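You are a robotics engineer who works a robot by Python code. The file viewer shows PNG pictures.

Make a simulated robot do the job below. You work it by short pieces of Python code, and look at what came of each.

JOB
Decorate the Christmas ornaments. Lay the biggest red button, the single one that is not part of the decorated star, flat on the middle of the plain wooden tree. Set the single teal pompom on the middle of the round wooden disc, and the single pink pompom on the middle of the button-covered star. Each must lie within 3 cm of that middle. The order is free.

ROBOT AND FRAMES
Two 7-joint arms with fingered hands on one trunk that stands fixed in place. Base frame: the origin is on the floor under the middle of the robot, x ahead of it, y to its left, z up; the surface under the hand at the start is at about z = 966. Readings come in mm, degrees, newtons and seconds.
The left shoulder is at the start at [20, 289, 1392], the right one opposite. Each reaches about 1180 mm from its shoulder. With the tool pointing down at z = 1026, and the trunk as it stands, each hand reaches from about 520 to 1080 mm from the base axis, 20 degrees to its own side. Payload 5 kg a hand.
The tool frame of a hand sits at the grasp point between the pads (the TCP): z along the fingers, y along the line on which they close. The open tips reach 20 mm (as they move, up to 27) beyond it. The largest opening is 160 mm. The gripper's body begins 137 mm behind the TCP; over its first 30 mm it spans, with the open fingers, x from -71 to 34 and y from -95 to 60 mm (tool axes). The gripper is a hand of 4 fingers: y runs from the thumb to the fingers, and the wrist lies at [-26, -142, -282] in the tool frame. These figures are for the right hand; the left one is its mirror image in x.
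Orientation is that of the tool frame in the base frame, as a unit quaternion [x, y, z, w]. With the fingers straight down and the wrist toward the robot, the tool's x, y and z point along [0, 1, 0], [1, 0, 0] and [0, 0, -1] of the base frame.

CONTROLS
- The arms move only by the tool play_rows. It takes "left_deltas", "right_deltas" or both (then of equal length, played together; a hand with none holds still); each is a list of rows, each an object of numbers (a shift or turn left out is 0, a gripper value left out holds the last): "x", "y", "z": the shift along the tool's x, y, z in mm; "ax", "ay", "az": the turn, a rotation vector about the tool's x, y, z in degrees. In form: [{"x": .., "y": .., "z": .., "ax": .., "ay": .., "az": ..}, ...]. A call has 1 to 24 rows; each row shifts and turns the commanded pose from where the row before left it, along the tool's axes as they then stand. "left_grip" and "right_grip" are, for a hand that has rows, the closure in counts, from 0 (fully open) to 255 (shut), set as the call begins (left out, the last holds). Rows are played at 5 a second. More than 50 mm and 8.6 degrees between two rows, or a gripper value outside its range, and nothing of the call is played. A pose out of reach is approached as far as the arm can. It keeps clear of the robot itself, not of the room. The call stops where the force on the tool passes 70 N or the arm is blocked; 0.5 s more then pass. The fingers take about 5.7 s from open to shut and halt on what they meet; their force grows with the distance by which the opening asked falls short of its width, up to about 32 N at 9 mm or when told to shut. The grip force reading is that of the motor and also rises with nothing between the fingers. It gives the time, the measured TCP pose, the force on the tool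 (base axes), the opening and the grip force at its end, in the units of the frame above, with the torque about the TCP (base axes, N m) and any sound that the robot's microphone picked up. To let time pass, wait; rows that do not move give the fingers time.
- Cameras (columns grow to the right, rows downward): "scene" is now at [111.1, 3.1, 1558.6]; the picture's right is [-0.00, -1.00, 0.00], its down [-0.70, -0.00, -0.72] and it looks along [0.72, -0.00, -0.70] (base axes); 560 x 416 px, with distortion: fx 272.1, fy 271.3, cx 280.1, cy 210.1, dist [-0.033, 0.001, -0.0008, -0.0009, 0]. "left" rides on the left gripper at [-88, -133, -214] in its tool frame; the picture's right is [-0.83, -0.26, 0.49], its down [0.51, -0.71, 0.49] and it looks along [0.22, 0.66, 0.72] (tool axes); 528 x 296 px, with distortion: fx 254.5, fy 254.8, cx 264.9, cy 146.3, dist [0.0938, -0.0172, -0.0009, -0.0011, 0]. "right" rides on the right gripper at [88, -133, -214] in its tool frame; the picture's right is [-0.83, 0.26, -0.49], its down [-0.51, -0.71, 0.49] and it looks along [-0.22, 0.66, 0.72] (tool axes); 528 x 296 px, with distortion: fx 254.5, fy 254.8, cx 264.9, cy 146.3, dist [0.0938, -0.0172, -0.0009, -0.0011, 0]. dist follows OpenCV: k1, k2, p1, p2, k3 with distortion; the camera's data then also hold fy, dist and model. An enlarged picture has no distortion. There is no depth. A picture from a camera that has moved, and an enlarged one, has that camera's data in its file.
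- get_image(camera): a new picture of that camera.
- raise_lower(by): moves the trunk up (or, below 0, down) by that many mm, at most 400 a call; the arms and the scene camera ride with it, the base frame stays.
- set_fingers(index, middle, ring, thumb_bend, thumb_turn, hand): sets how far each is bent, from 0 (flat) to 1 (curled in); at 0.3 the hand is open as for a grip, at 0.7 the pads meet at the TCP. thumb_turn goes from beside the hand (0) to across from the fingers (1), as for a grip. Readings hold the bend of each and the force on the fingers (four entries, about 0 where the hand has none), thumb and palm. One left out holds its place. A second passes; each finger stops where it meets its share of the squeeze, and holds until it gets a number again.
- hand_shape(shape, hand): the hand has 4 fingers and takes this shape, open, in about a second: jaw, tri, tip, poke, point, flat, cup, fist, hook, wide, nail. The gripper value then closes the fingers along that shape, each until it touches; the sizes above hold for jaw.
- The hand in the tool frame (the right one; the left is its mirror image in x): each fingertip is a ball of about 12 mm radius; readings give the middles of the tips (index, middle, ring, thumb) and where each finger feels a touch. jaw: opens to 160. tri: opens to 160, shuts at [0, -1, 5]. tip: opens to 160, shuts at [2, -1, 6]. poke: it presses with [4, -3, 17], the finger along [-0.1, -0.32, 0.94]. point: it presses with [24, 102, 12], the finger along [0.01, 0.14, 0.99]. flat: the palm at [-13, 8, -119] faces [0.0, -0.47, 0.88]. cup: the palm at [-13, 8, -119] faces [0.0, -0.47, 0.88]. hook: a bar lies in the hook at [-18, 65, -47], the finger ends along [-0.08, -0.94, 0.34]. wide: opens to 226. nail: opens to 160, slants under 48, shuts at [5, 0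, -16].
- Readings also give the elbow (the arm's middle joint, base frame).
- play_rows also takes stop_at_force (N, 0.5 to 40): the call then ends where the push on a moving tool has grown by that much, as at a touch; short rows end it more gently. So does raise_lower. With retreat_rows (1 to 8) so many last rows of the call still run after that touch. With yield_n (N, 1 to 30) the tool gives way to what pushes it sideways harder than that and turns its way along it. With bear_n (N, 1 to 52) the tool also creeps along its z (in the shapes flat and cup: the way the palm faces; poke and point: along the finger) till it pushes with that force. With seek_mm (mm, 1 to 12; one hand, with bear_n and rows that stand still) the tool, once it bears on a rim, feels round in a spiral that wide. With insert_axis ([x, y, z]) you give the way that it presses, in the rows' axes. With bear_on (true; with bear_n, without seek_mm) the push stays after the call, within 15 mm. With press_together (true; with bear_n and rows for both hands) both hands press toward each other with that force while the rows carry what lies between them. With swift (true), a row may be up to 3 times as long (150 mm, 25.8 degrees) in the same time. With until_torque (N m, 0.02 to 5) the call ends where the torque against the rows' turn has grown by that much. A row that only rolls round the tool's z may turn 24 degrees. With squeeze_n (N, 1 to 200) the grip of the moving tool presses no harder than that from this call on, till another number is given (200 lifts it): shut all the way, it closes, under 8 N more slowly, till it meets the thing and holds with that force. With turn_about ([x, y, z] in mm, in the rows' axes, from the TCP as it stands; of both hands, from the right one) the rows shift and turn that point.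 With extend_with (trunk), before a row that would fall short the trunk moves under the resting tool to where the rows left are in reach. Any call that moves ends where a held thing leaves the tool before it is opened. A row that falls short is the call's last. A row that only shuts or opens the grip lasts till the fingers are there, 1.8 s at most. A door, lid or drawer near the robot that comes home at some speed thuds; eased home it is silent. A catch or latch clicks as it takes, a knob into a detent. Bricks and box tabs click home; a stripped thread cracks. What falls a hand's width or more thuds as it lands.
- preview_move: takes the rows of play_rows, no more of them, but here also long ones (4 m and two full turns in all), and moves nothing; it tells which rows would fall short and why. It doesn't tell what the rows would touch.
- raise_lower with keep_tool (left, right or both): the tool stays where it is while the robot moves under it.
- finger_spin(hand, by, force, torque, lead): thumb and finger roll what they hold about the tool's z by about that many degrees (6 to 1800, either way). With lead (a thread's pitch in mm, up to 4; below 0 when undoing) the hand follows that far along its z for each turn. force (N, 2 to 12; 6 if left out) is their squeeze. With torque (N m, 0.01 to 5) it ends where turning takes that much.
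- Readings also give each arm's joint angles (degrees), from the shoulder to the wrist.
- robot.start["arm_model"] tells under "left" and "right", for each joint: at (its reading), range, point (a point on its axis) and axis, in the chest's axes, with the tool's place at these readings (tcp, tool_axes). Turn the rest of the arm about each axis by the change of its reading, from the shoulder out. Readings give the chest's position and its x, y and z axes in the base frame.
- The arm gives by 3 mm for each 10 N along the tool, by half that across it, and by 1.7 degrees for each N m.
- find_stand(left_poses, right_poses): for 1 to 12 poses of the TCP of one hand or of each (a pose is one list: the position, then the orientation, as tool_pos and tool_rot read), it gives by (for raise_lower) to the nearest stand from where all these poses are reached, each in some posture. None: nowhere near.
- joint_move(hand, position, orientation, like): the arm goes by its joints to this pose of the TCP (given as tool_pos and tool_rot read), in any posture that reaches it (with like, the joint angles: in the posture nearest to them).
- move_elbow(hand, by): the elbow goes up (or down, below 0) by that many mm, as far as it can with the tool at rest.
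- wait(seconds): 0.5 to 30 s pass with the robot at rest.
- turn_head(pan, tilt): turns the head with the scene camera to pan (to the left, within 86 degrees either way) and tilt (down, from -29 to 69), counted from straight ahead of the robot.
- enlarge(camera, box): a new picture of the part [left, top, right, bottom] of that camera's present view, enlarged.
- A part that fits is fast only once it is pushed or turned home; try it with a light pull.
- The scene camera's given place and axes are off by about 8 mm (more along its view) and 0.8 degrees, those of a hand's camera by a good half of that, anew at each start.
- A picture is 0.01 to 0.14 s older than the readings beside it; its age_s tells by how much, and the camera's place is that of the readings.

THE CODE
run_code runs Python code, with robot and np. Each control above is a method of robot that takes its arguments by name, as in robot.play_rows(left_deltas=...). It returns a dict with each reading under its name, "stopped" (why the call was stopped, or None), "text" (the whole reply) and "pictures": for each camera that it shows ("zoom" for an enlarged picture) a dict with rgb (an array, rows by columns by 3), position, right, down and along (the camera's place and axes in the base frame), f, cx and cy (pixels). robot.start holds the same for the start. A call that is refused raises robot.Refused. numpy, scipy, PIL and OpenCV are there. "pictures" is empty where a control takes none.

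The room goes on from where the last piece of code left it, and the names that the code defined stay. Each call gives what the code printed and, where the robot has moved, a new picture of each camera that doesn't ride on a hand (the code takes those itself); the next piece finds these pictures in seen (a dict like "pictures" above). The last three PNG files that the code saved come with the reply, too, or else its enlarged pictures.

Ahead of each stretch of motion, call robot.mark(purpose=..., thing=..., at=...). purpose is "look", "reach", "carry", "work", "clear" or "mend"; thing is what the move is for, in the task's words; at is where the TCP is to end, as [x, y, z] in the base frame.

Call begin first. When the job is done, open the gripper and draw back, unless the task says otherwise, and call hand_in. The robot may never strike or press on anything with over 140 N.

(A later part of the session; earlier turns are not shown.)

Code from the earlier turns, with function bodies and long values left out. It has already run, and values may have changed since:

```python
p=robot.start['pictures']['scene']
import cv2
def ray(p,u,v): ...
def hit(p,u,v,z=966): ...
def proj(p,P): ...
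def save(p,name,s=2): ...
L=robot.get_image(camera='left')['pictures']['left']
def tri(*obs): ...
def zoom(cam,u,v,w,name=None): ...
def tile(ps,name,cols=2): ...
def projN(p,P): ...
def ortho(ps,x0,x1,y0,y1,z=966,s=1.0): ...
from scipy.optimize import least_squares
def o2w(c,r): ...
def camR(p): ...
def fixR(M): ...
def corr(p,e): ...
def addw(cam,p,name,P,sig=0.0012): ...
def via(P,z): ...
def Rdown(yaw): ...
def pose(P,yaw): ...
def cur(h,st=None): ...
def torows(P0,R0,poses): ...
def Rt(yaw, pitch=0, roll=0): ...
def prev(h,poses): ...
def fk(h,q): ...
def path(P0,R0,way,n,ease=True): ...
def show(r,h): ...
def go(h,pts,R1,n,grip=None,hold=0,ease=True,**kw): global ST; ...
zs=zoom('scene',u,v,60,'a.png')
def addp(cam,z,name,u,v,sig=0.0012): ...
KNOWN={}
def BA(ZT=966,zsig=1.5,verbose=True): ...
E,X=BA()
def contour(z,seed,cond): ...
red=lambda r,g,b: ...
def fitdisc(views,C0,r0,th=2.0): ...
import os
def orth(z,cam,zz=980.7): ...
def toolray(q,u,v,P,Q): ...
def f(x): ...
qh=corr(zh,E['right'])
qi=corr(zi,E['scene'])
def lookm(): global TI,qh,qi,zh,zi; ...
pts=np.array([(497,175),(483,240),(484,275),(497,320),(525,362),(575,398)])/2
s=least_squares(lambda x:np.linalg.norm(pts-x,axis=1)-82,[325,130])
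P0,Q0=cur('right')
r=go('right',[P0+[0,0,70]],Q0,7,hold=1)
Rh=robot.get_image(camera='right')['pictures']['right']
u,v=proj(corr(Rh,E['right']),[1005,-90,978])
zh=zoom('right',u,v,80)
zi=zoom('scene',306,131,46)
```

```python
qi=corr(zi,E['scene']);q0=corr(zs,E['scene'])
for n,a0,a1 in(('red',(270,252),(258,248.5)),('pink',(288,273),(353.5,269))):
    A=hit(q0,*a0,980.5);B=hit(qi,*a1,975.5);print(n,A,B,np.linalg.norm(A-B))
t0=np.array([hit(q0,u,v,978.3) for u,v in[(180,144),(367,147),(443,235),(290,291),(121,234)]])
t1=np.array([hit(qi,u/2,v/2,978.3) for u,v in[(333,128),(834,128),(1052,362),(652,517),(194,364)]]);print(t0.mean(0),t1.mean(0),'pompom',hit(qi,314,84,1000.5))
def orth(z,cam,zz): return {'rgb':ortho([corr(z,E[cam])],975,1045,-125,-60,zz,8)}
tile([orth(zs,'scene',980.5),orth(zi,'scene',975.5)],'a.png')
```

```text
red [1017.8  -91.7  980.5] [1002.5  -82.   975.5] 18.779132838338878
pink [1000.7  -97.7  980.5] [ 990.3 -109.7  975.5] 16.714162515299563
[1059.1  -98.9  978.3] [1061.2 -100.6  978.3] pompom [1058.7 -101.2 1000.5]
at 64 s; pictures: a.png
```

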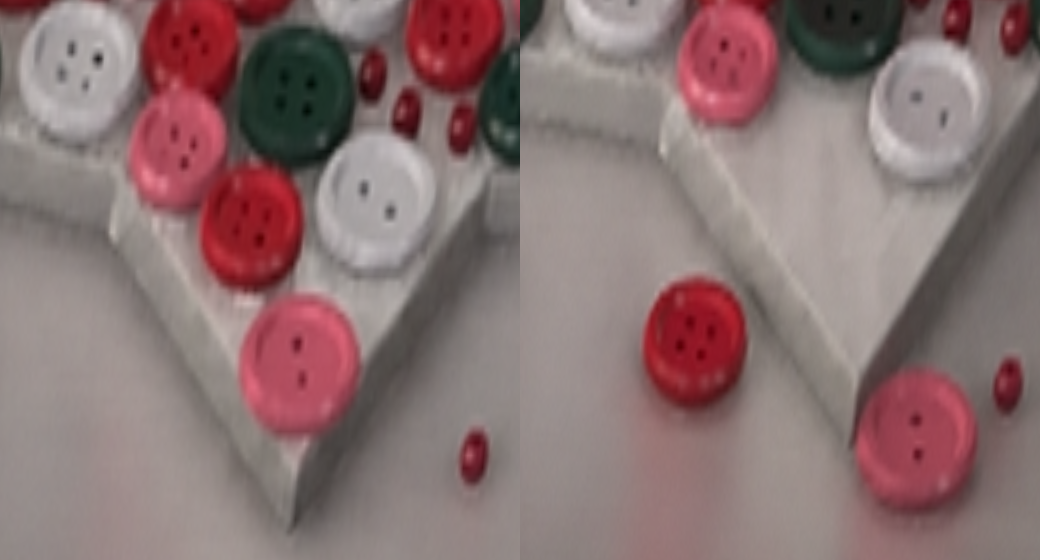

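```python
P0,Q0=cur('right');T=np.array([780,-430,1150.])
robot.mark(purpose='clear',thing='pink pompom',at=T.tolist())
r=go('right',[P0+[-40,-20,80],T],Rt(-10),15,grip=0)
Qt=Rt(0,0);TE=X['teal'].copy()
robot.mark(purpose='reach',thing='teal pompom',at=(TE+[0,0,7]).tolist())
r=robot.hand_shape(shape='tri',hand='left');ST=r
r=go('left',[[835,345,1090],[TE[0],TE[1],1048]],Qt,15,grip=150,hold=2)
Lh=robot.get_image(camera='left')['pictures']['left'];save(Lh,'l.png')
P0,Q0=cur('left');tp_=[P0+Q0.apply(t) for t in ST['left_fingertips']]
Sh=robot.get_image(camera='scene')['pictures']['scene']
u,v=proj(corr(Lh,E['left']),TE+[15,0,32]);za=zoom('left',u,v,200);print([proj(corr(za,E['left']),t) for t in tp_],proj(corr(za,E['left']),TE))
u,v=proj(corr(Sh,E['scene']),TE+[0,0,40]);zc=zoom('scene',u,v,70);print([proj(corr(zc,E['scene']),t) for t in tp_],proj(corr(zc,E['scene']),TE))
save(za,'a.png',2);save(zc,'b.png',2)
```

```text
t 68.0 stopped None
  tool_pos [777.2, -431.3, 1148.8]
  tool_rot [0.765, 0.644, 0.005, 0.001]
  ft_force [-0.9, -0.3, -0.1]
  finger_gap 153.4
  finger_force 0.0
  bend [0.28, 1.0, 1.0, 0.99, 0.87]
  finger forces [0.0, 0.0, 0.0, 0.0, 0.0, 0.0]
  fingertips [[22.5, 99.7, 0.0], [-16.5, -11.7, -90.2], [-43.3, -14.9, -98.4], [29.9, 48.3, -42.5]]
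  joint angles [145.5, 38.6, 22.7, 94.6, 100.8, 38.6, -128.4]
t 73.3 stopped None
  tool_pos [853.9, 333.3, 1049.6]
  tool_rot [0.707, 0.707, 0.0, 0.0]
  ft_force [0.7, -0.3, -0.4]
  finger_gap 66.5
  finger_force 0.0
  bend [0.54, 0.54, 0.95, 0.53, 1.0]
  finger forces [0.0, 0.1, 0.0, 0.1, 0.0, 0.0]
  fingertips [[-15.3, 45.3, 6.6], [16.5, 45.5, 5.3], [44.5, -10.7, -87.0], [-0.3, -46.0, 4.8]]
  joint angles [134.2, 9.5, 1.9, 83.8, -12.8, -13.2, 3.4]
[array([249.6,  57.4]), array([188.7,  90.9]), array([-17.9, 157.7]), array([278.4, 271.3])] [306.1 200.2]
[array([337.9, 117.9]), array([259.1, 114.8]), array([ 62.5, -45.8]), array([233.1, 232.5])] [307.1 295.2]
at 73 s; pictures: scene, l.png, a.png, b.png
```

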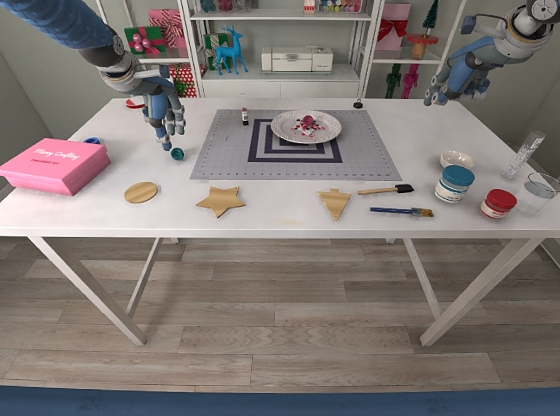

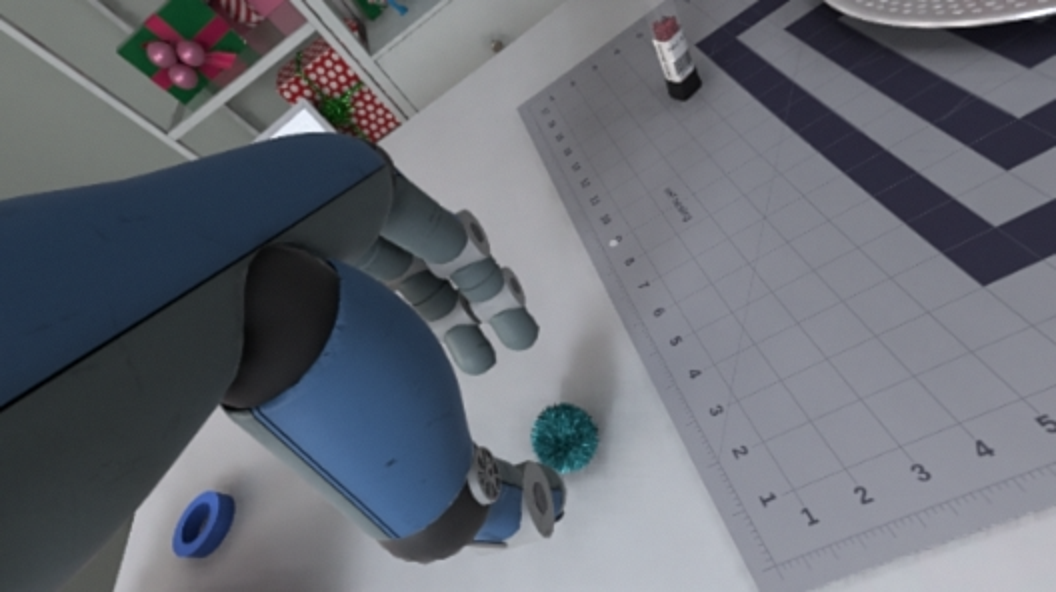

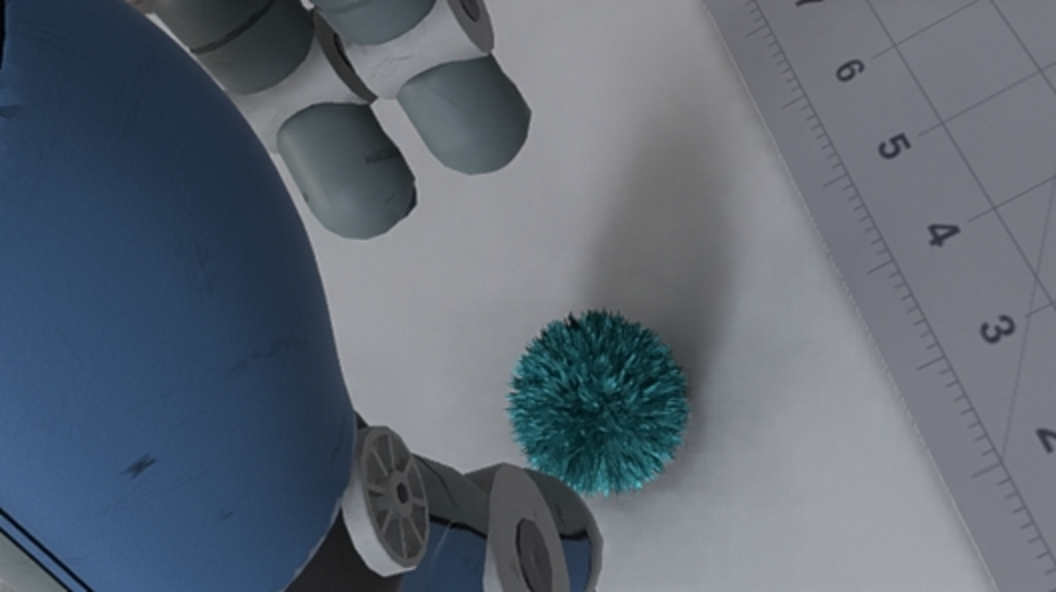

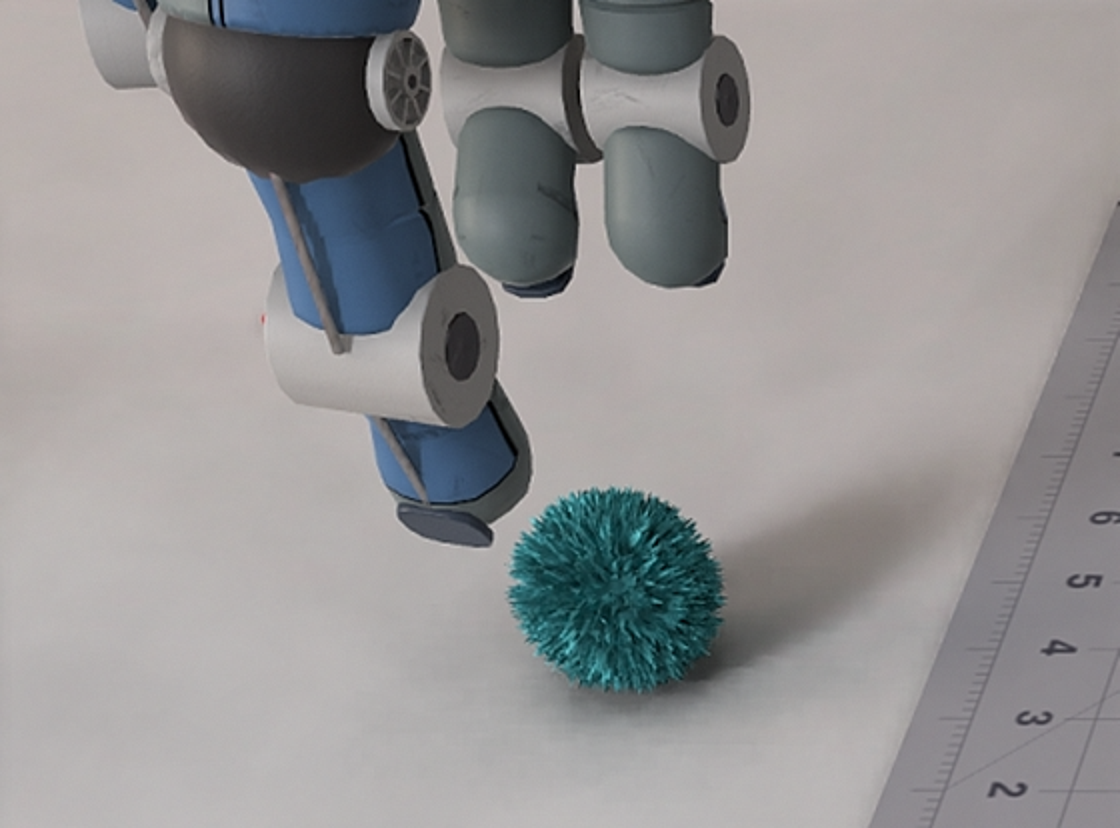

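```python
KNOWN.update(li=tp_[0],lm=tp_[1])
addp('left',za,'li',238,60,.002);addp('left',za,'lm',181,93,.002);addp('left',za,'teal',299.5,201)
addp('scene',zc,'li',333,113);addp('scene',zc,'lm',258,112);addp('scene',zc,'teal',308,295)
addp('left',Lh,'dot',306.7,121,.002);addp('left',Lh,'mfl',258.5,53.5,.003);addp('left',Lh,'nl',492.3,142.8,.002)
E,X=BA()
TE=X['teal'].copy();G=TE-Qt.apply([0,1,8]);print(G)
assert np.linalg.norm(TE-[854.7,333.2,987.5])<4
robot.mark(purpose='reach',thing='teal pompom',at=G.tolist())
r=go('left',[G+[0,0,25],G],Qt,6)
r=robot.play_rows(left_deltas=[{'x':0}]*8,left_grip=255,squeeze_n=3.5);ST=r;show(r,'left')
za=zoom('left',260,185,200);zc=zoom('scene',u,v+8,70);tile([za,zc],'a.png')
```

```text
cost 14.827978029943598 zt 966.6760358086626
scene [-2.17, 0.89, -7.78, 0.17, -0.11, -0.2]
left [9.31, -2.78, -8.49, 0.09, -0.39, -0.03]
right [1.43, 4.32, 10.51, -0.03, 0.15, 0.12]
b1 [1035.6  -41.5  982.1] 
b2 [998.6 -97.4 981.7] 
b3 [1101.4  -67.8  982.6] 
b4 [1034.   -96.8  980.6] 
btn [1000.7  449.8  969.1] 
dh [659.4 366.5 971.2] 
dot [988.2 249.6 968.7] 
fl [1140.4  105.   968.7] 
li [ 899.2  318.8 1043.6] [0.  0.8 0.6]
lm [ 899.2  349.6 1044.2] [-0.2 -0.2 -0.1]
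mfl [1230.8  269.4  968.7] 
mnl [747.1 270.9 968.6] 
nl [835.8 106.4 968.6] 
nr [ 833.9 -197.9  968.7] 
pink [879.6 150.  988.6] 
ri [ 925.5  174.5 1046.2] [-0.   0.1 -0. ]
rm [ 926.   144.  1046.8] [ 0.2  0.3 -0.2]
rt [ 833.2  151.3 1043. ] [-0.3 -0.1 -0.5]
sh [700.8 127.  970.9] 
teal [854.5 332.1 987.5] 
[853.5 332.1 995.5]
t 75.1 stopped None
  tool_pos [853.1, 332.1, 996.3]
  tool_rot [0.707, 0.707, 0.0, 0.0]
  ft_force [-0.2, 0.0, -0.1]
  finger_gap 66.5
  finger_force 0.2
  bend [0.54, 0.54, 0.95, 0.53, 1.0]
  finger forces [0.1, 0.0, 0.1, 0.0, 0.0, 0.0]
  fingertips [[-15.3, 45.3, 6.6], [16.5, 45.5, 5.3], [44.5, -10.7, -87.0], [-0.3, -46.0, 4.8]]
  joint angles [129.8, 9.1, 1.5, 84.2, -12.6, -8.4, 3.6]
t 78.6 stopped None
  tool_pos [852.6, 332.2, 995.9]
  tool_rot [0.707, 0.707, 0.0, 0.0]
  ft_force [0.5, -0.5, 0.4]
  finger_gap 29.3
  finger_force 3.5
  bend [0.63, 0.63, 0.99, 0.62, 1.0]
  finger forces [0.6, 0.7, 0.0, 0.0, 1.6, 0.1]
  fingertips [[-15.1, 24.5, 6.7], [16.0, 26.1, 6.7], [44.7, -9.6, -95.7], [-0.4, -27.8, 4.3]]
  joint angles [129.8, 9.1, 1.5, 84.3, -12.6, -8.3, 3.6]
at 79 s; pictures: scene, a.png
```

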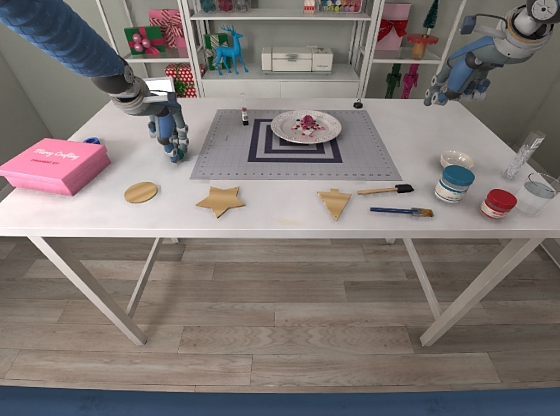

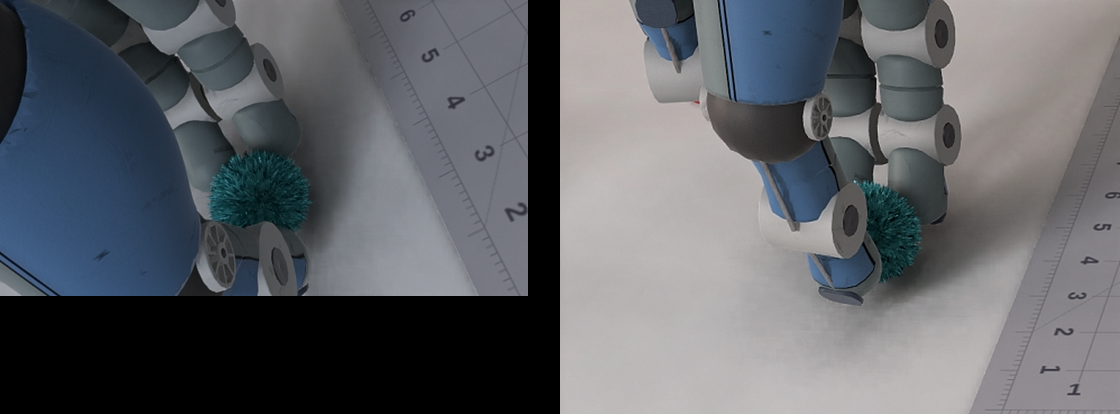

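```python
pc=corr(p,E['scene']);Lc=corr(L,E['left'])
D1=hit(pc,*proj(p,o2w(172.5,550)),971);D2=hit(Lc,*proj(L,o2w(159,550)),971);print(D1,D2)
DISC=(D1+D2)/2;assert np.linalg.norm(DISC-[686,393,971])<6
P0,Q0=cur('left');T=np.array([DISC[0]-0.5,DISC[1],P0[2]+3.8])
robot.mark(purpose='carry',thing='teal pompom',at=T.tolist())
r=go('left',[P0+[0,0,65],T+[0,0,65],T+[0,0,8]],Qt,12)
P1,Q1=cur('left')
r=go('left',[T],Q1,3,hold=1,stop_at_force=2.5)
Sh=robot.get_image(camera='scene')['pictures']['scene'];u,v=proj(corr(Sh,E['scene']),DISC+[0,0,15])
za=zoom('left',260,185,200);zc=zoom('scene',u,v,70);tile([za,zc],'a.png')
```

```text
[686.  392.5 971. ] [686.  392.3 971. ]
t 81.6 stopped None
  tool_pos [686.5, 393.4, 1006.3]
  tool_rot [0.707, 0.707, -0.001, 0.0]
  ft_force [-0.1, 0.1, -0.4]
  finger_gap 27.4
  finger_force 3.2
  bend [0.64, 0.64, 0.99, 0.63, 1.0]
  finger forces [0.9, 1.2, 0.1, 0.0, 2.8, 0.0]
  fingertips [[-14.7, 23.6, 5.7], [15.3, 24.4, 5.6], [45.0, -9.1, -97.5], [0.4, -27.0, 5.3]]
  joint angles [145.8, 15.4, -6.6, 113.3, -15.9, 5.7, -0.8]
t 82.8 stopped None
  tool_pos [686.7, 390.7, 1000.6]
  tool_rot [0.707, 0.707, 0.0, 0.0]
  ft_force [0.4, 0.1, 0.3]
  finger_gap 26.5
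  finger_force 2.9
  bend [0.64, 0.64, 0.99, 0.64, 1.0]
  finger forces [0.9, 0.9, 0.1, 0.0, 2.0, 0.1]
  fingertips [[-14.7, 23.6, 5.7], [15.3, 24.4, 5.6], [45.2, -10.1, -95.6], [-0.1, -27.5, 4.7]]
  joint angles [145.1, 15.2, -6.6, 113.4, -15.8, 6.5, -0.7]
at 83 s; pictures: scene, a.png
```

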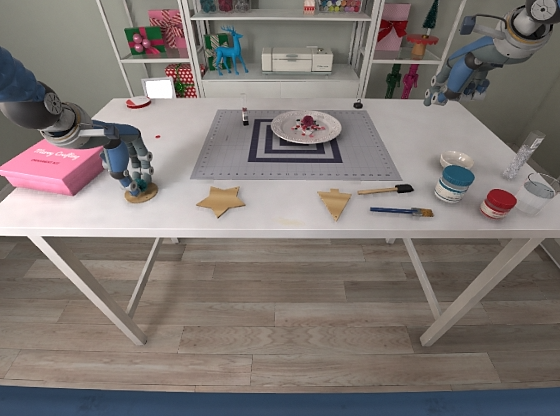

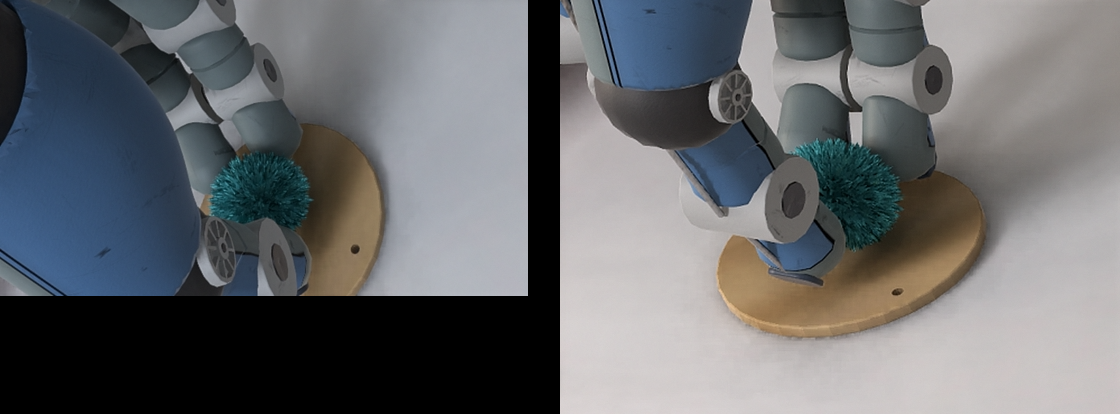

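```python
P0,Q0=cur('left');T=P0+[25,5,75]
robot.mark(purpose='clear',thing='teal pompom',at=T.tolist())
r=robot.play_rows(left_deltas=[{'x':0}]*2,left_grip=160);ST=r;print(r['left_finger_gap'])
r=go('left',[P0+[0,0,45],P0+[0,0,65],T],Qt,6)
BT=X['btn'].copy();Qb=Rt(20)
robot.mark(purpose='reach',thing='biggest red button',at=[float(BT[0]),float(BT[1]),975.])
r=robot.hand_shape(shape='nail',hand='left');ST=r;show(r,'left')
T=np.array([BT[0],BT[1],1005])-Qb.apply([-4,0,0])
r=go('left',[[900,430,1080],T+[0,0,60],T],Qb,22,grip=205,hold=2)
def lookb(w1=130,w2=46,c=None):
    global za,zc,qa,qc,tp_
    P0,Q0=cur('left');tp_=[P0+Q0.apply(t) for t in ST['left_fingertips']];M=(tp_[0]+tp_[3])/2;print('tips',tp_[0],tp_[3],M)
    c=(M+(BT if c is None else c))/2
    Lh=robot.get_image(camera='left')['pictures']['left'];Sh=robot.get_image(camera='scene')['pictures']['scene']
    za=zoom('left',*proj(corr(Lh,E['left']),c),w1);zc=zoom('scene',*proj(corr(Sh,E['scene']),c),w2);qa=corr(za,E['left']);qc=corr(zc,E['scene'])
    for q in(qa,qc): print([proj(q,t) for t in(tp_[0],tp_[3],BT)])
    save(za,'a.png',2);save(zc,'b.png',2)
lookb(160)
```

```text
59.3
t 86.5 stopped None
  tool_pos [710.2, 397.4, 1075.7]
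  tool_rot [0.707, 0.707, -0.003, -0.001]
  ft_force [-0.5, -0.4, -0.8]
  finger_gap 59.4
  finger_force 0.2
  bend [0.55, 0.55, 0.95, 0.55, 1.0]
  finger forces [0.0, 0.0, 0.0, 0.1, 0.0, 0.0]
  fingertips [[-14.8, 42.1, 5.6], [14.8, 42.8, 6.0], [45.0, -10.9, -87.6], [-0.4, -44.4, 5.1]]
  joint angles [150.8, 15.9, -5.4, 108.4, -15.8, -4.5, -1.0]
t 87.4 stopped None
  tool_pos [709.9, 397.5, 1076.0]
  tool_rot [0.707, 0.708, -0.001, -0.001]
  ft_force [-0.8, 0.7, -0.5]
  finger_gap 143.2
  finger_force 0.1
  bend [0.32, 0.92, 0.95, 0.34, 0.97]
  finger forces [0.0, 0.0, 0.1, 0.1, 0.1, 0.0]
  fingertips [[-1.0, 87.8, 5.1], [16.2, -5.6, -72.6], [45.0, -10.9, -87.6], [-0.1, -92.5, 3.5]]
  joint angles [150.9, 15.8, -5.5, 108.5, -15.7, -4.2, -0.9]
t 93.1 stopped None
  tool_pos [1000.0, 450.8, 1006.9]
  tool_rot [0.576, 0.818, 0.0, 0.002]
  ft_force [0.3, -0.2, 2.0]
  finger_gap 31.6
  finger_force 0.1
  bend [0.71, 0.93, 0.95, 0.46, 1.0]
  finger forces [0.0, 0.0, 0.1, 0.0, 0.1, 0.0]
  fingertips [[-5.0, 29.8, -15.0], [16.3, -5.8, -73.5], [45.0, -10.9, -87.6], [-3.1, -30.2, -17.6]]
  joint angles [108.6, 8.1, -6.2, 37.6, -5.9, -33.8, 15.1]
tips [1029.7  456.2 1022. ] [ 972.6  437.7 1024.4] [1001.1  447.  1023.2]
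[array([208.4,  42.1]), array([241.1, 209.8]), array([299.5, 176.9])]
[array([256. ,  85.5]), array([250.4, 165.5]), array([299.9, 287.3])]
at 93 s; pictures: scene, a.png, b.png
```

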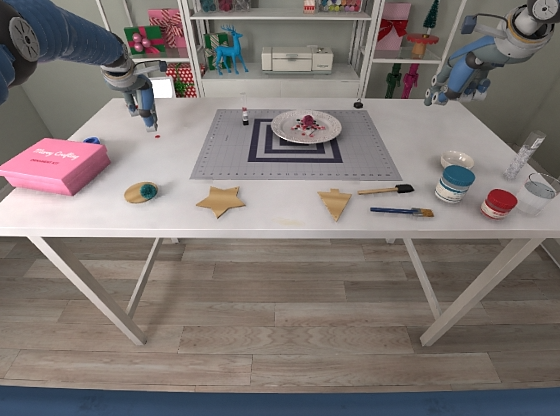

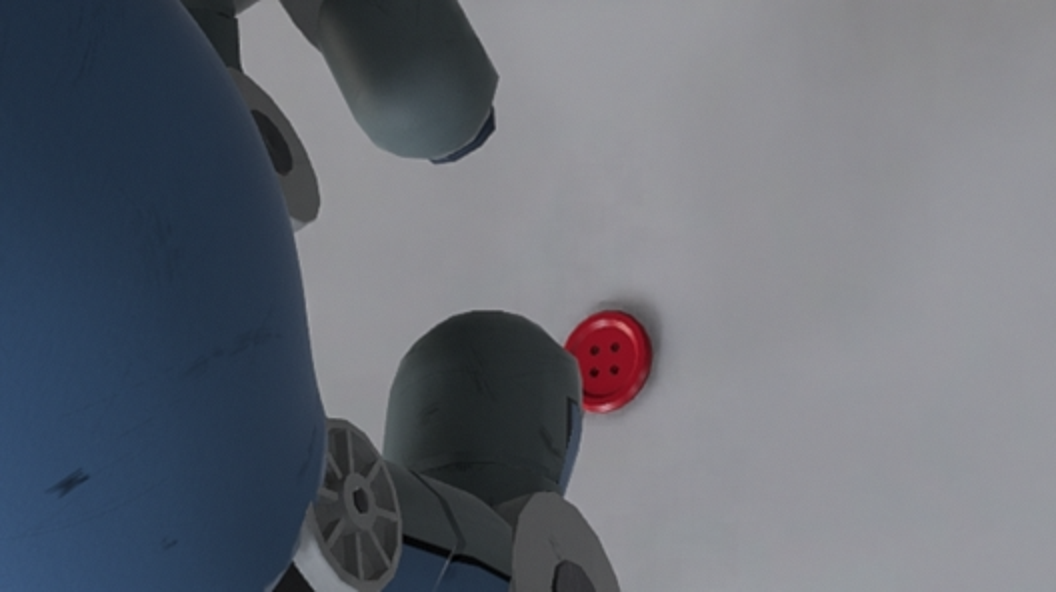

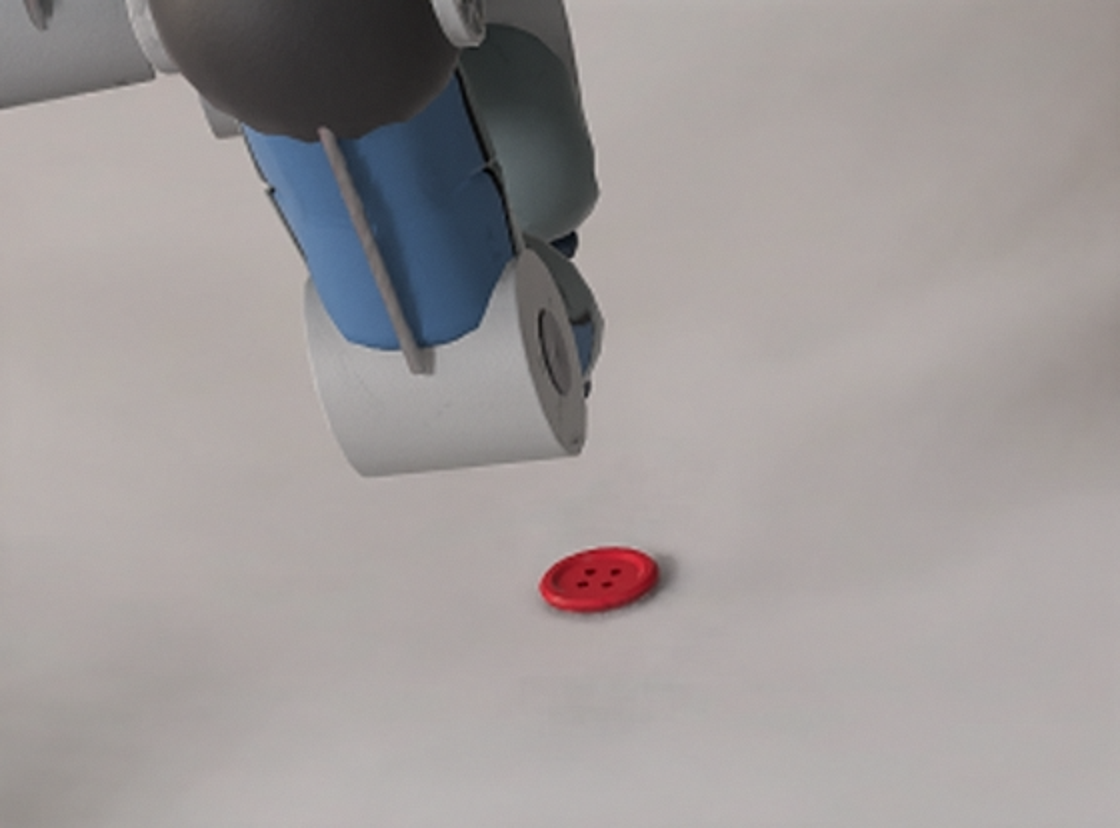

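```python
zk=zoom('scene',144,191,60,'a.png');qk=corr(zk,E['scene']);print(proj(qk,DISC),proj(qk,DISC+[0,0,20.5]))
def blob(z,cond):
    im=z['rgb'].astype(int);m=cond(im[...,0],im[...,1],im[...,2]).astype(np.uint8);m=cv2.morphologyEx(m,cv2.MORPH_CLOSE,np.ones((7,7),np.uint8))
    cs,_=cv2.findContours(m,cv2.RETR_EXTERNAL,cv2.CHAIN_APPROX_NONE);c=max(cs,key=cv2.contourArea);mm=cv2.moments(c);return mm['m10']/mm['m00'],mm['m01']/mm['m00']
teal=lambda r,g,b:(g>1.4*r)&(b>1.4*r)
uv=blob(zk,teal);TP=hit(qk,*uv,991.7);print(uv,TP,TP-DISC)
zl=zoom('scene',308,126,46,'b.png')
```

```text
[254.1 213.3] [229.6 161.1]
(320.5321356038119, 209.170212987554) [663.6 357.1 991.7] [-22.4 -35.3  20.7]
at 93 s; pictures: a.png, b.png
```

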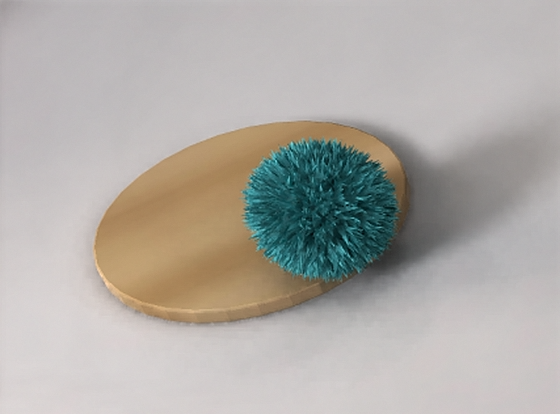

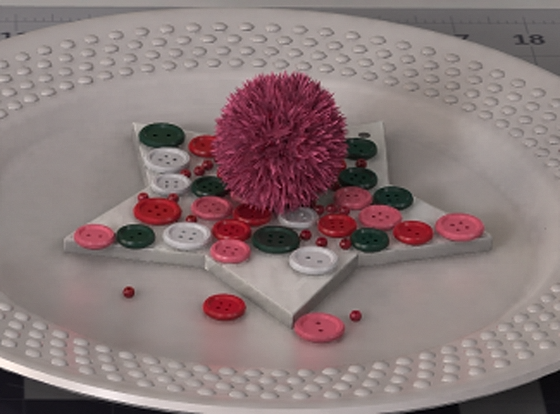

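```python
r=robot.wait(seconds=0.5);ST=r;print(r['time_s'],r.get('left_mean force'),r['left_ft_force'])
zk=zoom('scene',144,191,60,'a.png');qk=corr(zk,E['scene']);uv=blob(zk,teal);TP=hit(qk,*uv,991.7);print(uv,TP,TP-DISC)
print('btn',hit(qa,302.5,179.5,969.3),hit(qc,299.7,288.5,969.3),tri((qa,302.5,179.5),(qc,299.7,288.5)))
print('index',hit(qa,210,42,tp_[0][2]),'thumb',hit(qa,244,202,tp_[3][2]),tp_[0],tp_[3])
print(np.linalg.norm(hit(qc,270,293,968.5)-hit(qc,329.5,285,968.5)))
```

```text
93.6 [-0.06, 0.15, 0.14] [0.4, -0.9, -0.3]
(320.45188912153503, 209.17163036344886) [663.6 357.1 991.7] [-22.4 -35.3  20.7]
btn [999.6 448.5 969.3] [999.7 449.4 969.3] (array([999.6, 449. , 969.2]), [0.4, 0.4])
index [1029.6  455.5 1022. ] thumb [ 974.6  436.9 1024.4] [1029.7  456.2 1022. ] [ 972.6  437.7 1024.4]
17.83354969635702
at 94 s; pictures: scene, a.png
```

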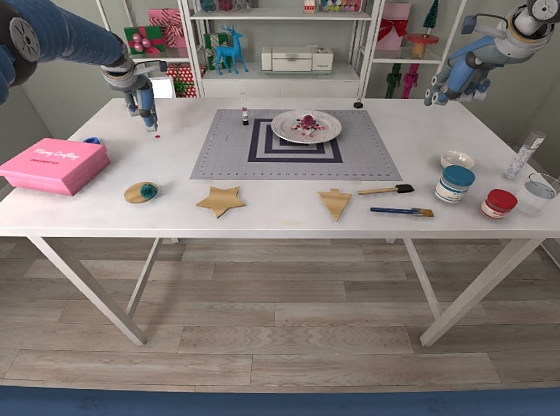

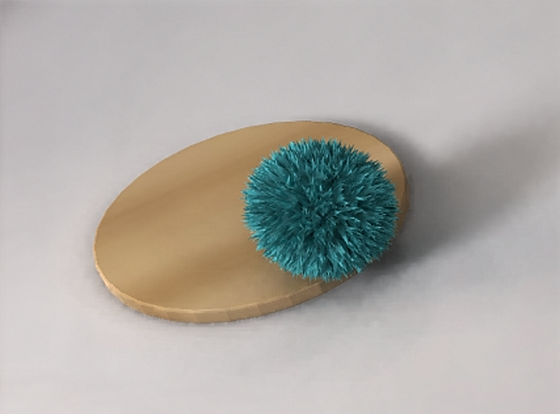

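```python
BT=np.array([999.7,449,969.3]);P0,Q0=cur('left');T=P0+[-1.8,2.3,-37.5]
robot.mark(purpose='reach',thing='biggest red button',at=(T-[0,0,4]).tolist())
r=go('left',[T+[0,0,15],T],Q0,5)
r=robot.play_rows(left_deltas=[{'x':0}]*4,bear_n=3);ST=r;show(r,'left');print(r.get('left_mean force'),r.get('left_touch'))
lookb(130)
```

```text
t 95.7 stopped None
  tool_pos [998.6, 453.2, 970.2]
  tool_rot [0.576, 0.818, 0.0, 0.002]
  ft_force [0.7, -0.2, 0.8]
  finger_gap 31.6
  finger_force 0.1
  bend [0.71, 0.93, 0.95, 0.46, 1.0]
  finger forces [0.1, 0.0, 0.0, 0.0, 0.0, 0.0]
  fingertips [[-5.0, 29.8, -15.0], [16.3, -5.8, -73.5], [45.0, -10.9, -87.6], [-3.1, -30.2, -17.6]]
  joint angles [106.2, 8.3, -6.2, 38.0, -5.7, -31.0, 15.3]
t 96.8 stopped None
  tool_pos [999.1, 454.1, 965.2]
  tool_rot [0.576, 0.818, 0.0, 0.002]
  ft_force [0.7, 0.6, -0.1]
  finger_gap 31.6
  finger_force 0.2
  bend [0.71, 0.93, 0.95, 0.46, 1.0]
  finger forces [0.4, 0.0, 0.1, 0.0, 0.0, 0.1]
  fingertips [[-5.0, 29.8, -15.0], [16.3, -5.8, -73.5], [45.0, -10.9, -87.6], [-3.1, -30.2, -17.6]]
  joint angles [105.9, 8.3, -6.2, 38.1, -5.7, -30.7, 15.4]
[0.02, 0.21, 0.04] [[-11.0, 22.1, -1.9], None, None, None]
tips [1028.8  459.5  980.3] [971.7 441.  982.7] [1000.2  450.3  981.5]
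[array([228.7,  47.1]), array([268.8, 251.4]), array([277. , 159.6])]
[array([275.2, 145. ]), array([271.1, 230.7]), array([289.5, 224.4])]
at 97 s; pictures: scene, a.png, b.png
```

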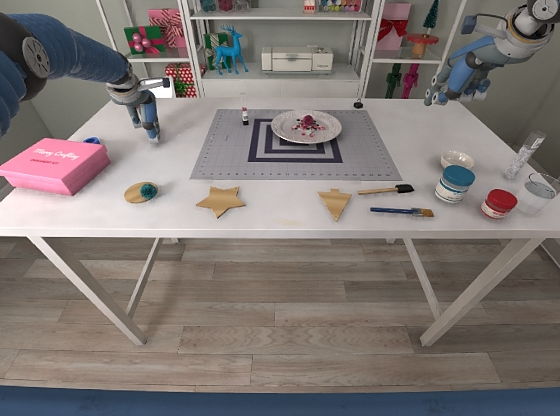

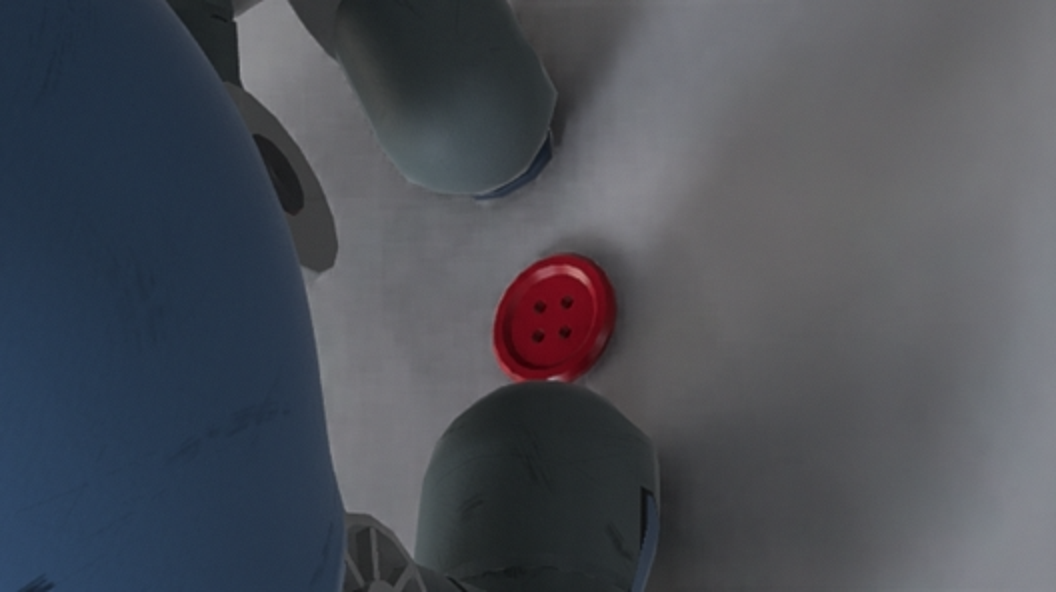

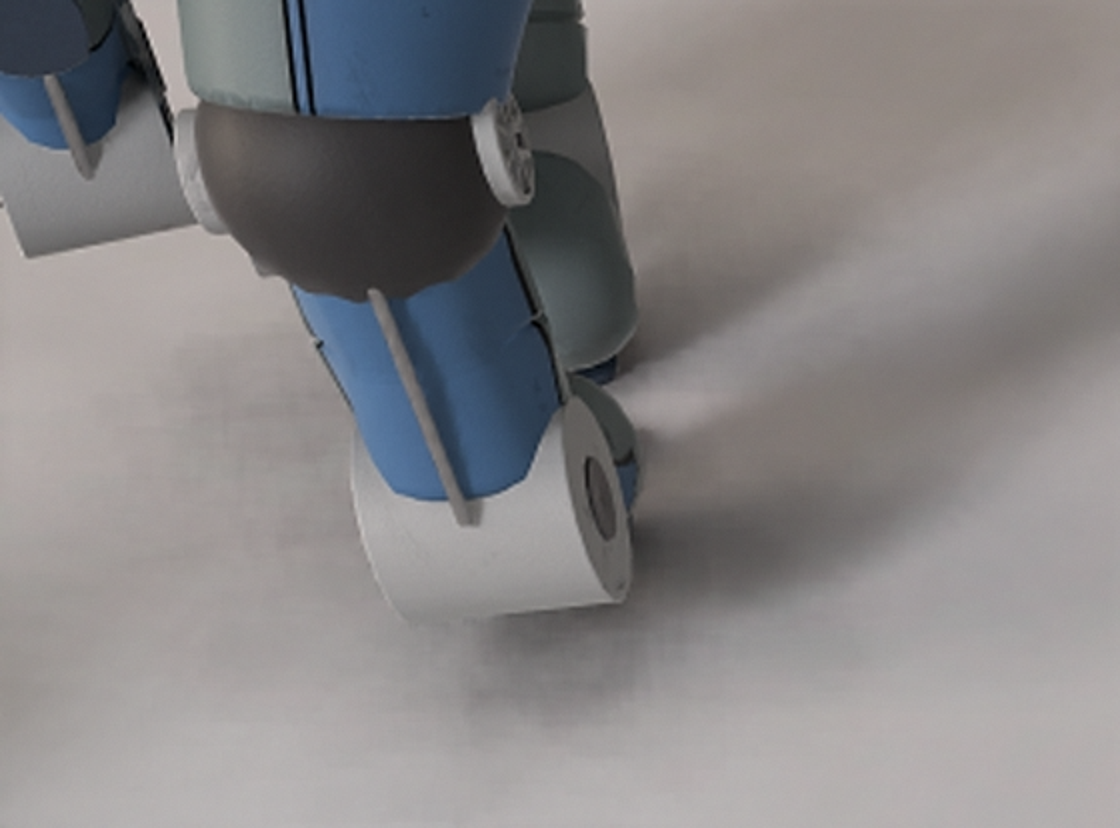

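```python
r=robot.play_rows(left_deltas=[{'x':0}]*6,bear_n=3);ST=r;show(r,'left');print(r.get('left_mean force'),r.get('left_touch'))
if r['left_finger forces'][4]>0.3:
    r=robot.play_rows(left_deltas=[{'x':0}]*8,left_grip=255,squeeze_n=5,bear_n=3);ST=r;show(r,'left');print(r.get('left_mean force'),r.get('left_touch'))
lookb(130)
```

```text
t 98.2 stopped None
  tool_pos [999.4, 453.6, 963.8]
  tool_rot [0.576, 0.818, 0.001, 0.003]
  ft_force [0.2, 0.1, 3.0]
  finger_gap 32.4
  finger_force 0.0
  bend [0.71, 0.93, 0.95, 0.46, 1.0]
  finger forces [3.0, 0.0, 0.1, 0.1, 0.0, 0.0]
  fingertips [[-5.3, 27.7, -15.3], [16.3, -5.8, -73.5], [45.0, -10.9, -87.6], [-3.1, -30.2, -17.6]]
  joint angles [105.6, 8.3, -6.1, 37.8, -5.7, -30.7, 15.3]
[0.19, -0.06, 2.21] [[-10.7, 21.6, -1.6], None, None, None]
tips [1027.2  458.   979.3] [971.9 440.5 981.3] [999.5 449.3 980.3]
[array([231.4,  48.3]), array([270.4, 249. ]), array([273.6, 155.8])]
[array([279.2, 151.2]), array([274.5, 235.3]), array([289.3, 224.9])]
at 98 s; pictures: scene, a.png, b.png
```

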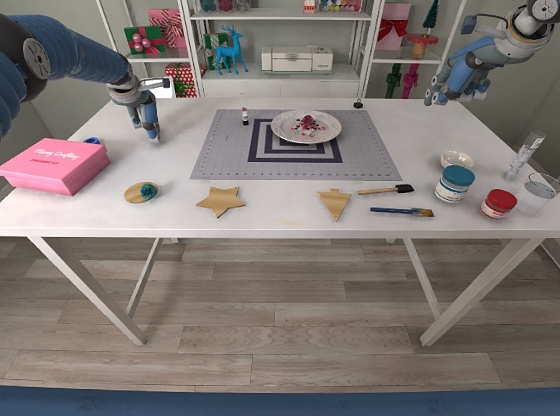

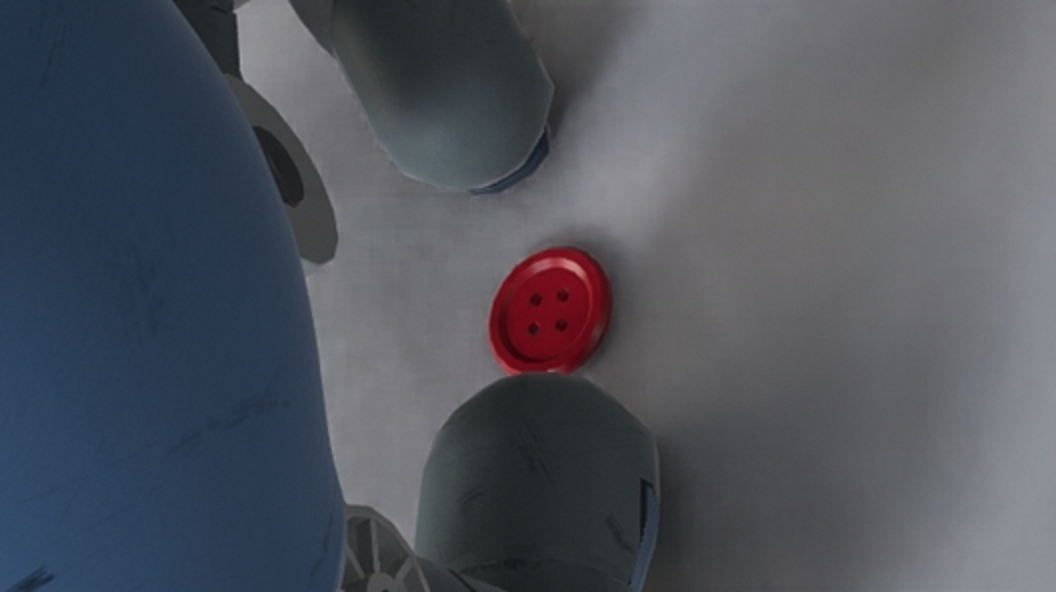

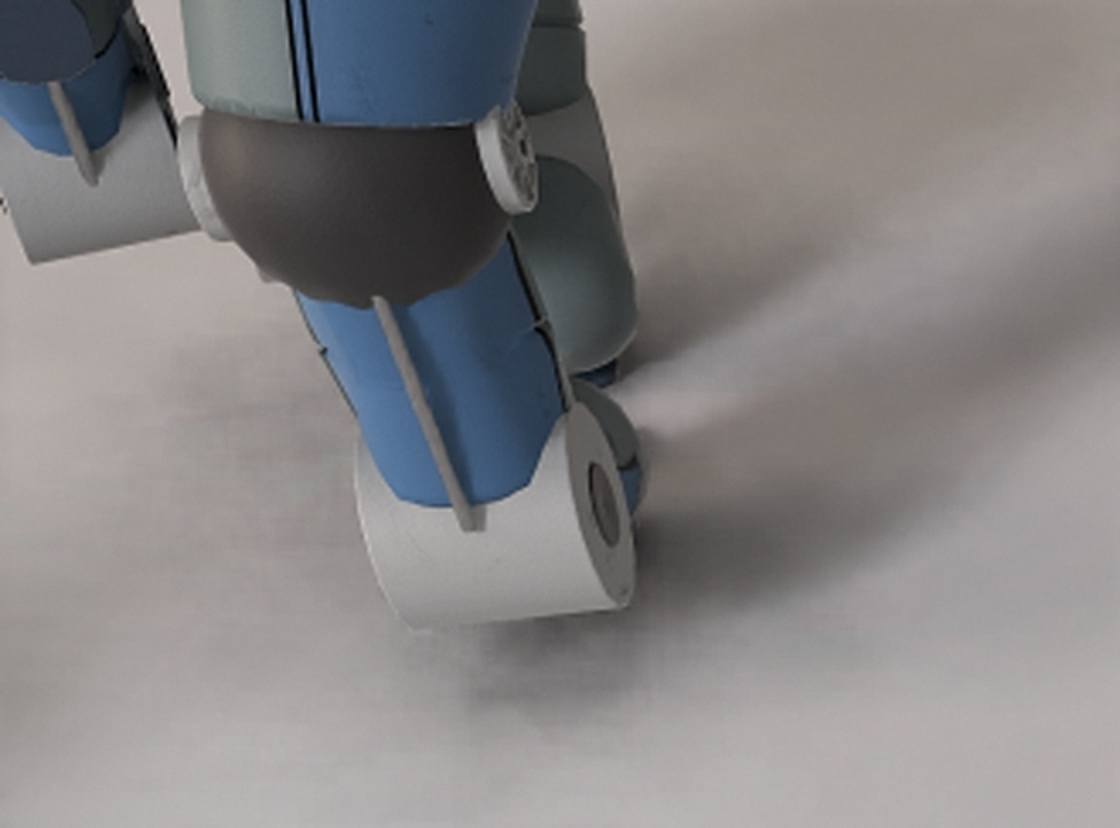

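```python
r=robot.play_rows(left_deltas=[{'ax':-0.7},{'ax':-0.5}]+[{'x':0}]*7,turn_about=[-5,22,-2],left_grip=255,squeeze_n=5,bear_n=3);ST=r;show(r,'left');print(r.get('left_mean force'),r.get('left_touch'))
lookb(130)
```

```text
t 100.6 stopped None
  tool_pos [999.5, 453.5, 963.8]
  tool_rot [0.576, 0.817, 0.009, 0.007]
  ft_force [0.4, 0.8, 2.2]
  finger_gap 0.0
  finger_force 3.1
  bend [0.75, 0.95, 0.97, 0.6, 1.0]
  finger forces [0.0, 0.0, 0.0, 0.0, 0.0, 0.0]
  fingertips [[-7.4, 9.3, -15.8], [15.1, -5.8, -79.9], [44.6, -10.6, -92.2], [-3.5, -13.5, -18.3]]
  joint angles [106.7, 8.0, -6.7, 40.6, -5.9, -28.0, 16.0]
[1.06, 0.27, 2.62] None
tips [1010.4  449.5  979.8] [987.6 445.5 981.8] [999.  447.5 980.8]
[array([253. , 100.2]), array([254.6, 182.5]), array([273.6, 155.5])]
[array([288.6, 175.8]), array([275. , 207.1]), array([289.8, 224.6])]
at 101 s; pictures: scene, a.png, b.png
```

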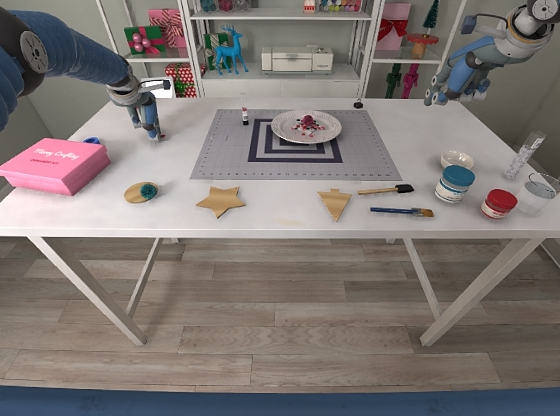

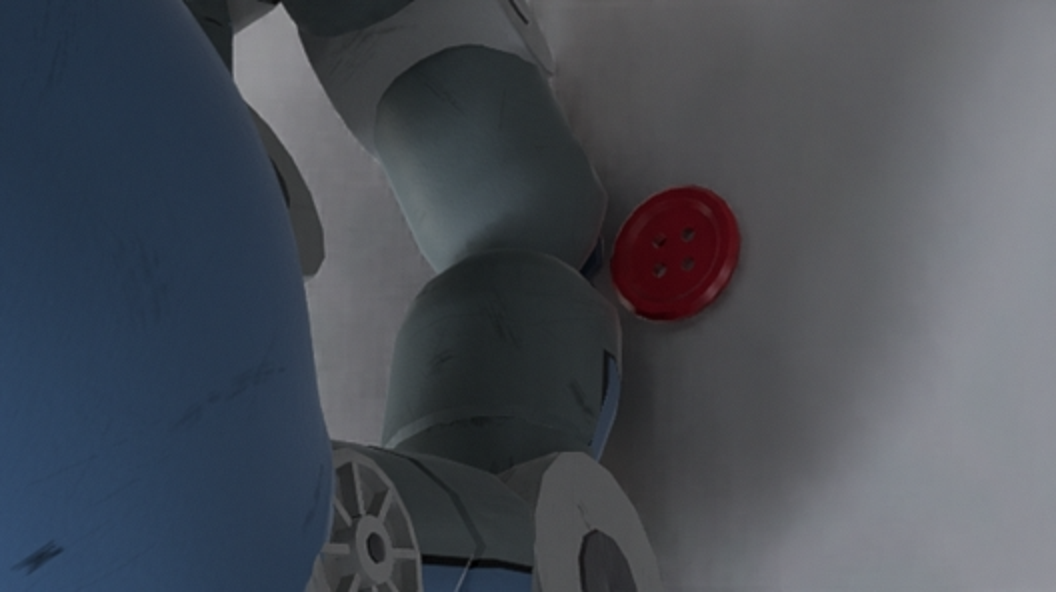

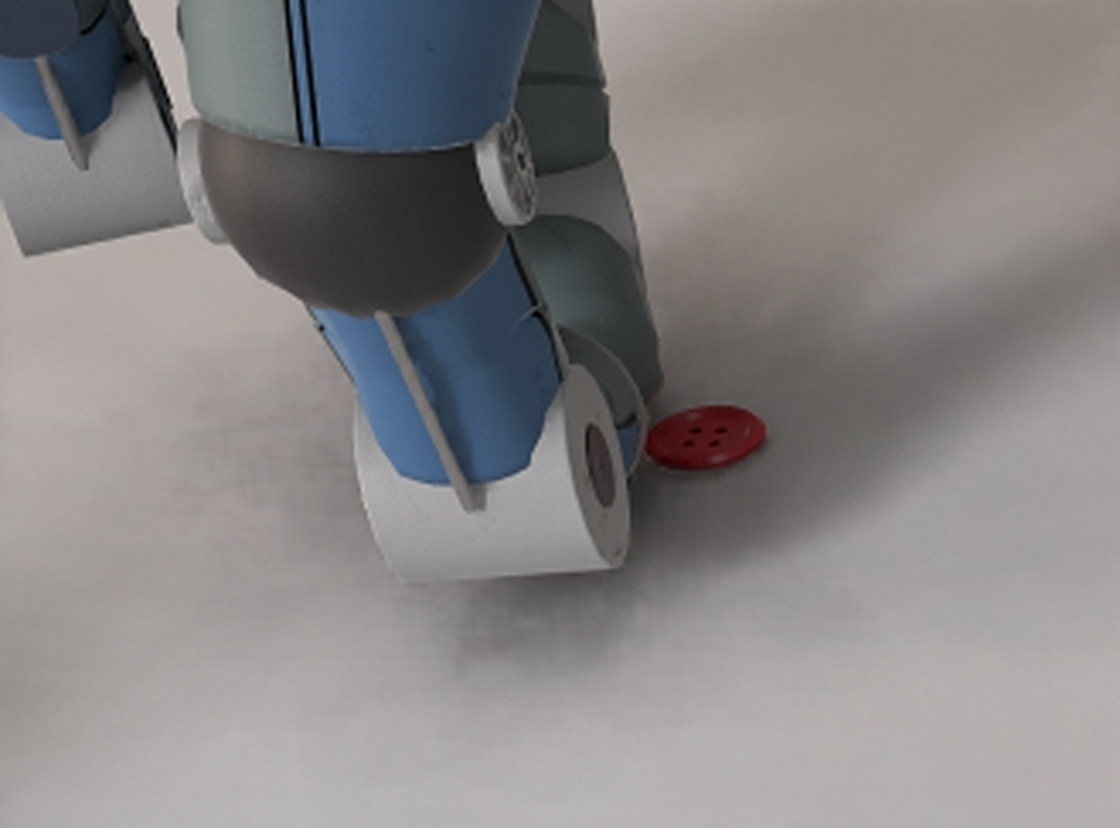

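```python
P0,Q0=cur('left')
B1=hit(qa,337.5,125.5,969.3);B2=hit(qc,352.5,217.5,969.3);print(B1,B2,'tool',Q0.inv().apply(B1-P0))
off=proj(qa,P0+Q0.apply([-5.3,27.7,-15.3]))-[231.4,48.3];print(off)
def th(u,v,z):
    o,d=toolray(qa,u+off[0],v+off[1],P0,Q0);return o+d*(z-o[2])/d[2]
for u,v in[(470,194),(500,192),(530,175),(549,152)]: print('nail',th(u/2,v/2,-3),th(u/2,v/2,-4.5))
print('btn before',th(275,155,-5.5),'index ball',th(233,50,-15.3),'thumb ball',th(270,247,-17.6))
print(sorted(os.listdir('pics'))[-12:])
Lh=robot.get_image(camera='left')['pictures']['left']
zn=zoom('left',*proj(corr(Lh,E['left']),P0+Q0.apply([-8,0,-8])),60,None);save(zn,'a.png',2);save(Lh,'l.png')
```

```text
[1004.7  430.9  969.3] [1004.1  431.2  969.3] tool [-23.   -2.6  -5.5]
[ 1.  -0.3]
nail [ 3.  22.6 -3. ] [ 2.3 21.4 -4.5]
nail [-1.4 20.4 -3. ] [-2.  19.3 -4.5]
nail [-6.2 20.3 -3. ] [-6.9 19.2 -4.5]
nail [-9.8 22.1 -3. ] [-10.4  20.9  -4.5]
btn before [-5.  -1.3 -5.5] index ball [ -5.6  26.9 -15.3] thumb ball [ -3.3 -29.9 -17.6]
['218_scene.json', '218_scene.png', '220_left.json', '220_left.png', '221_scene.json', '221_scene.png', '222_zoom.json', '222_zoom.png', '223_zoom.json', '223_zoom.png', '224_scene.json', '224_scene.png']
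at 101 s; pictures: a.png, l.png
```

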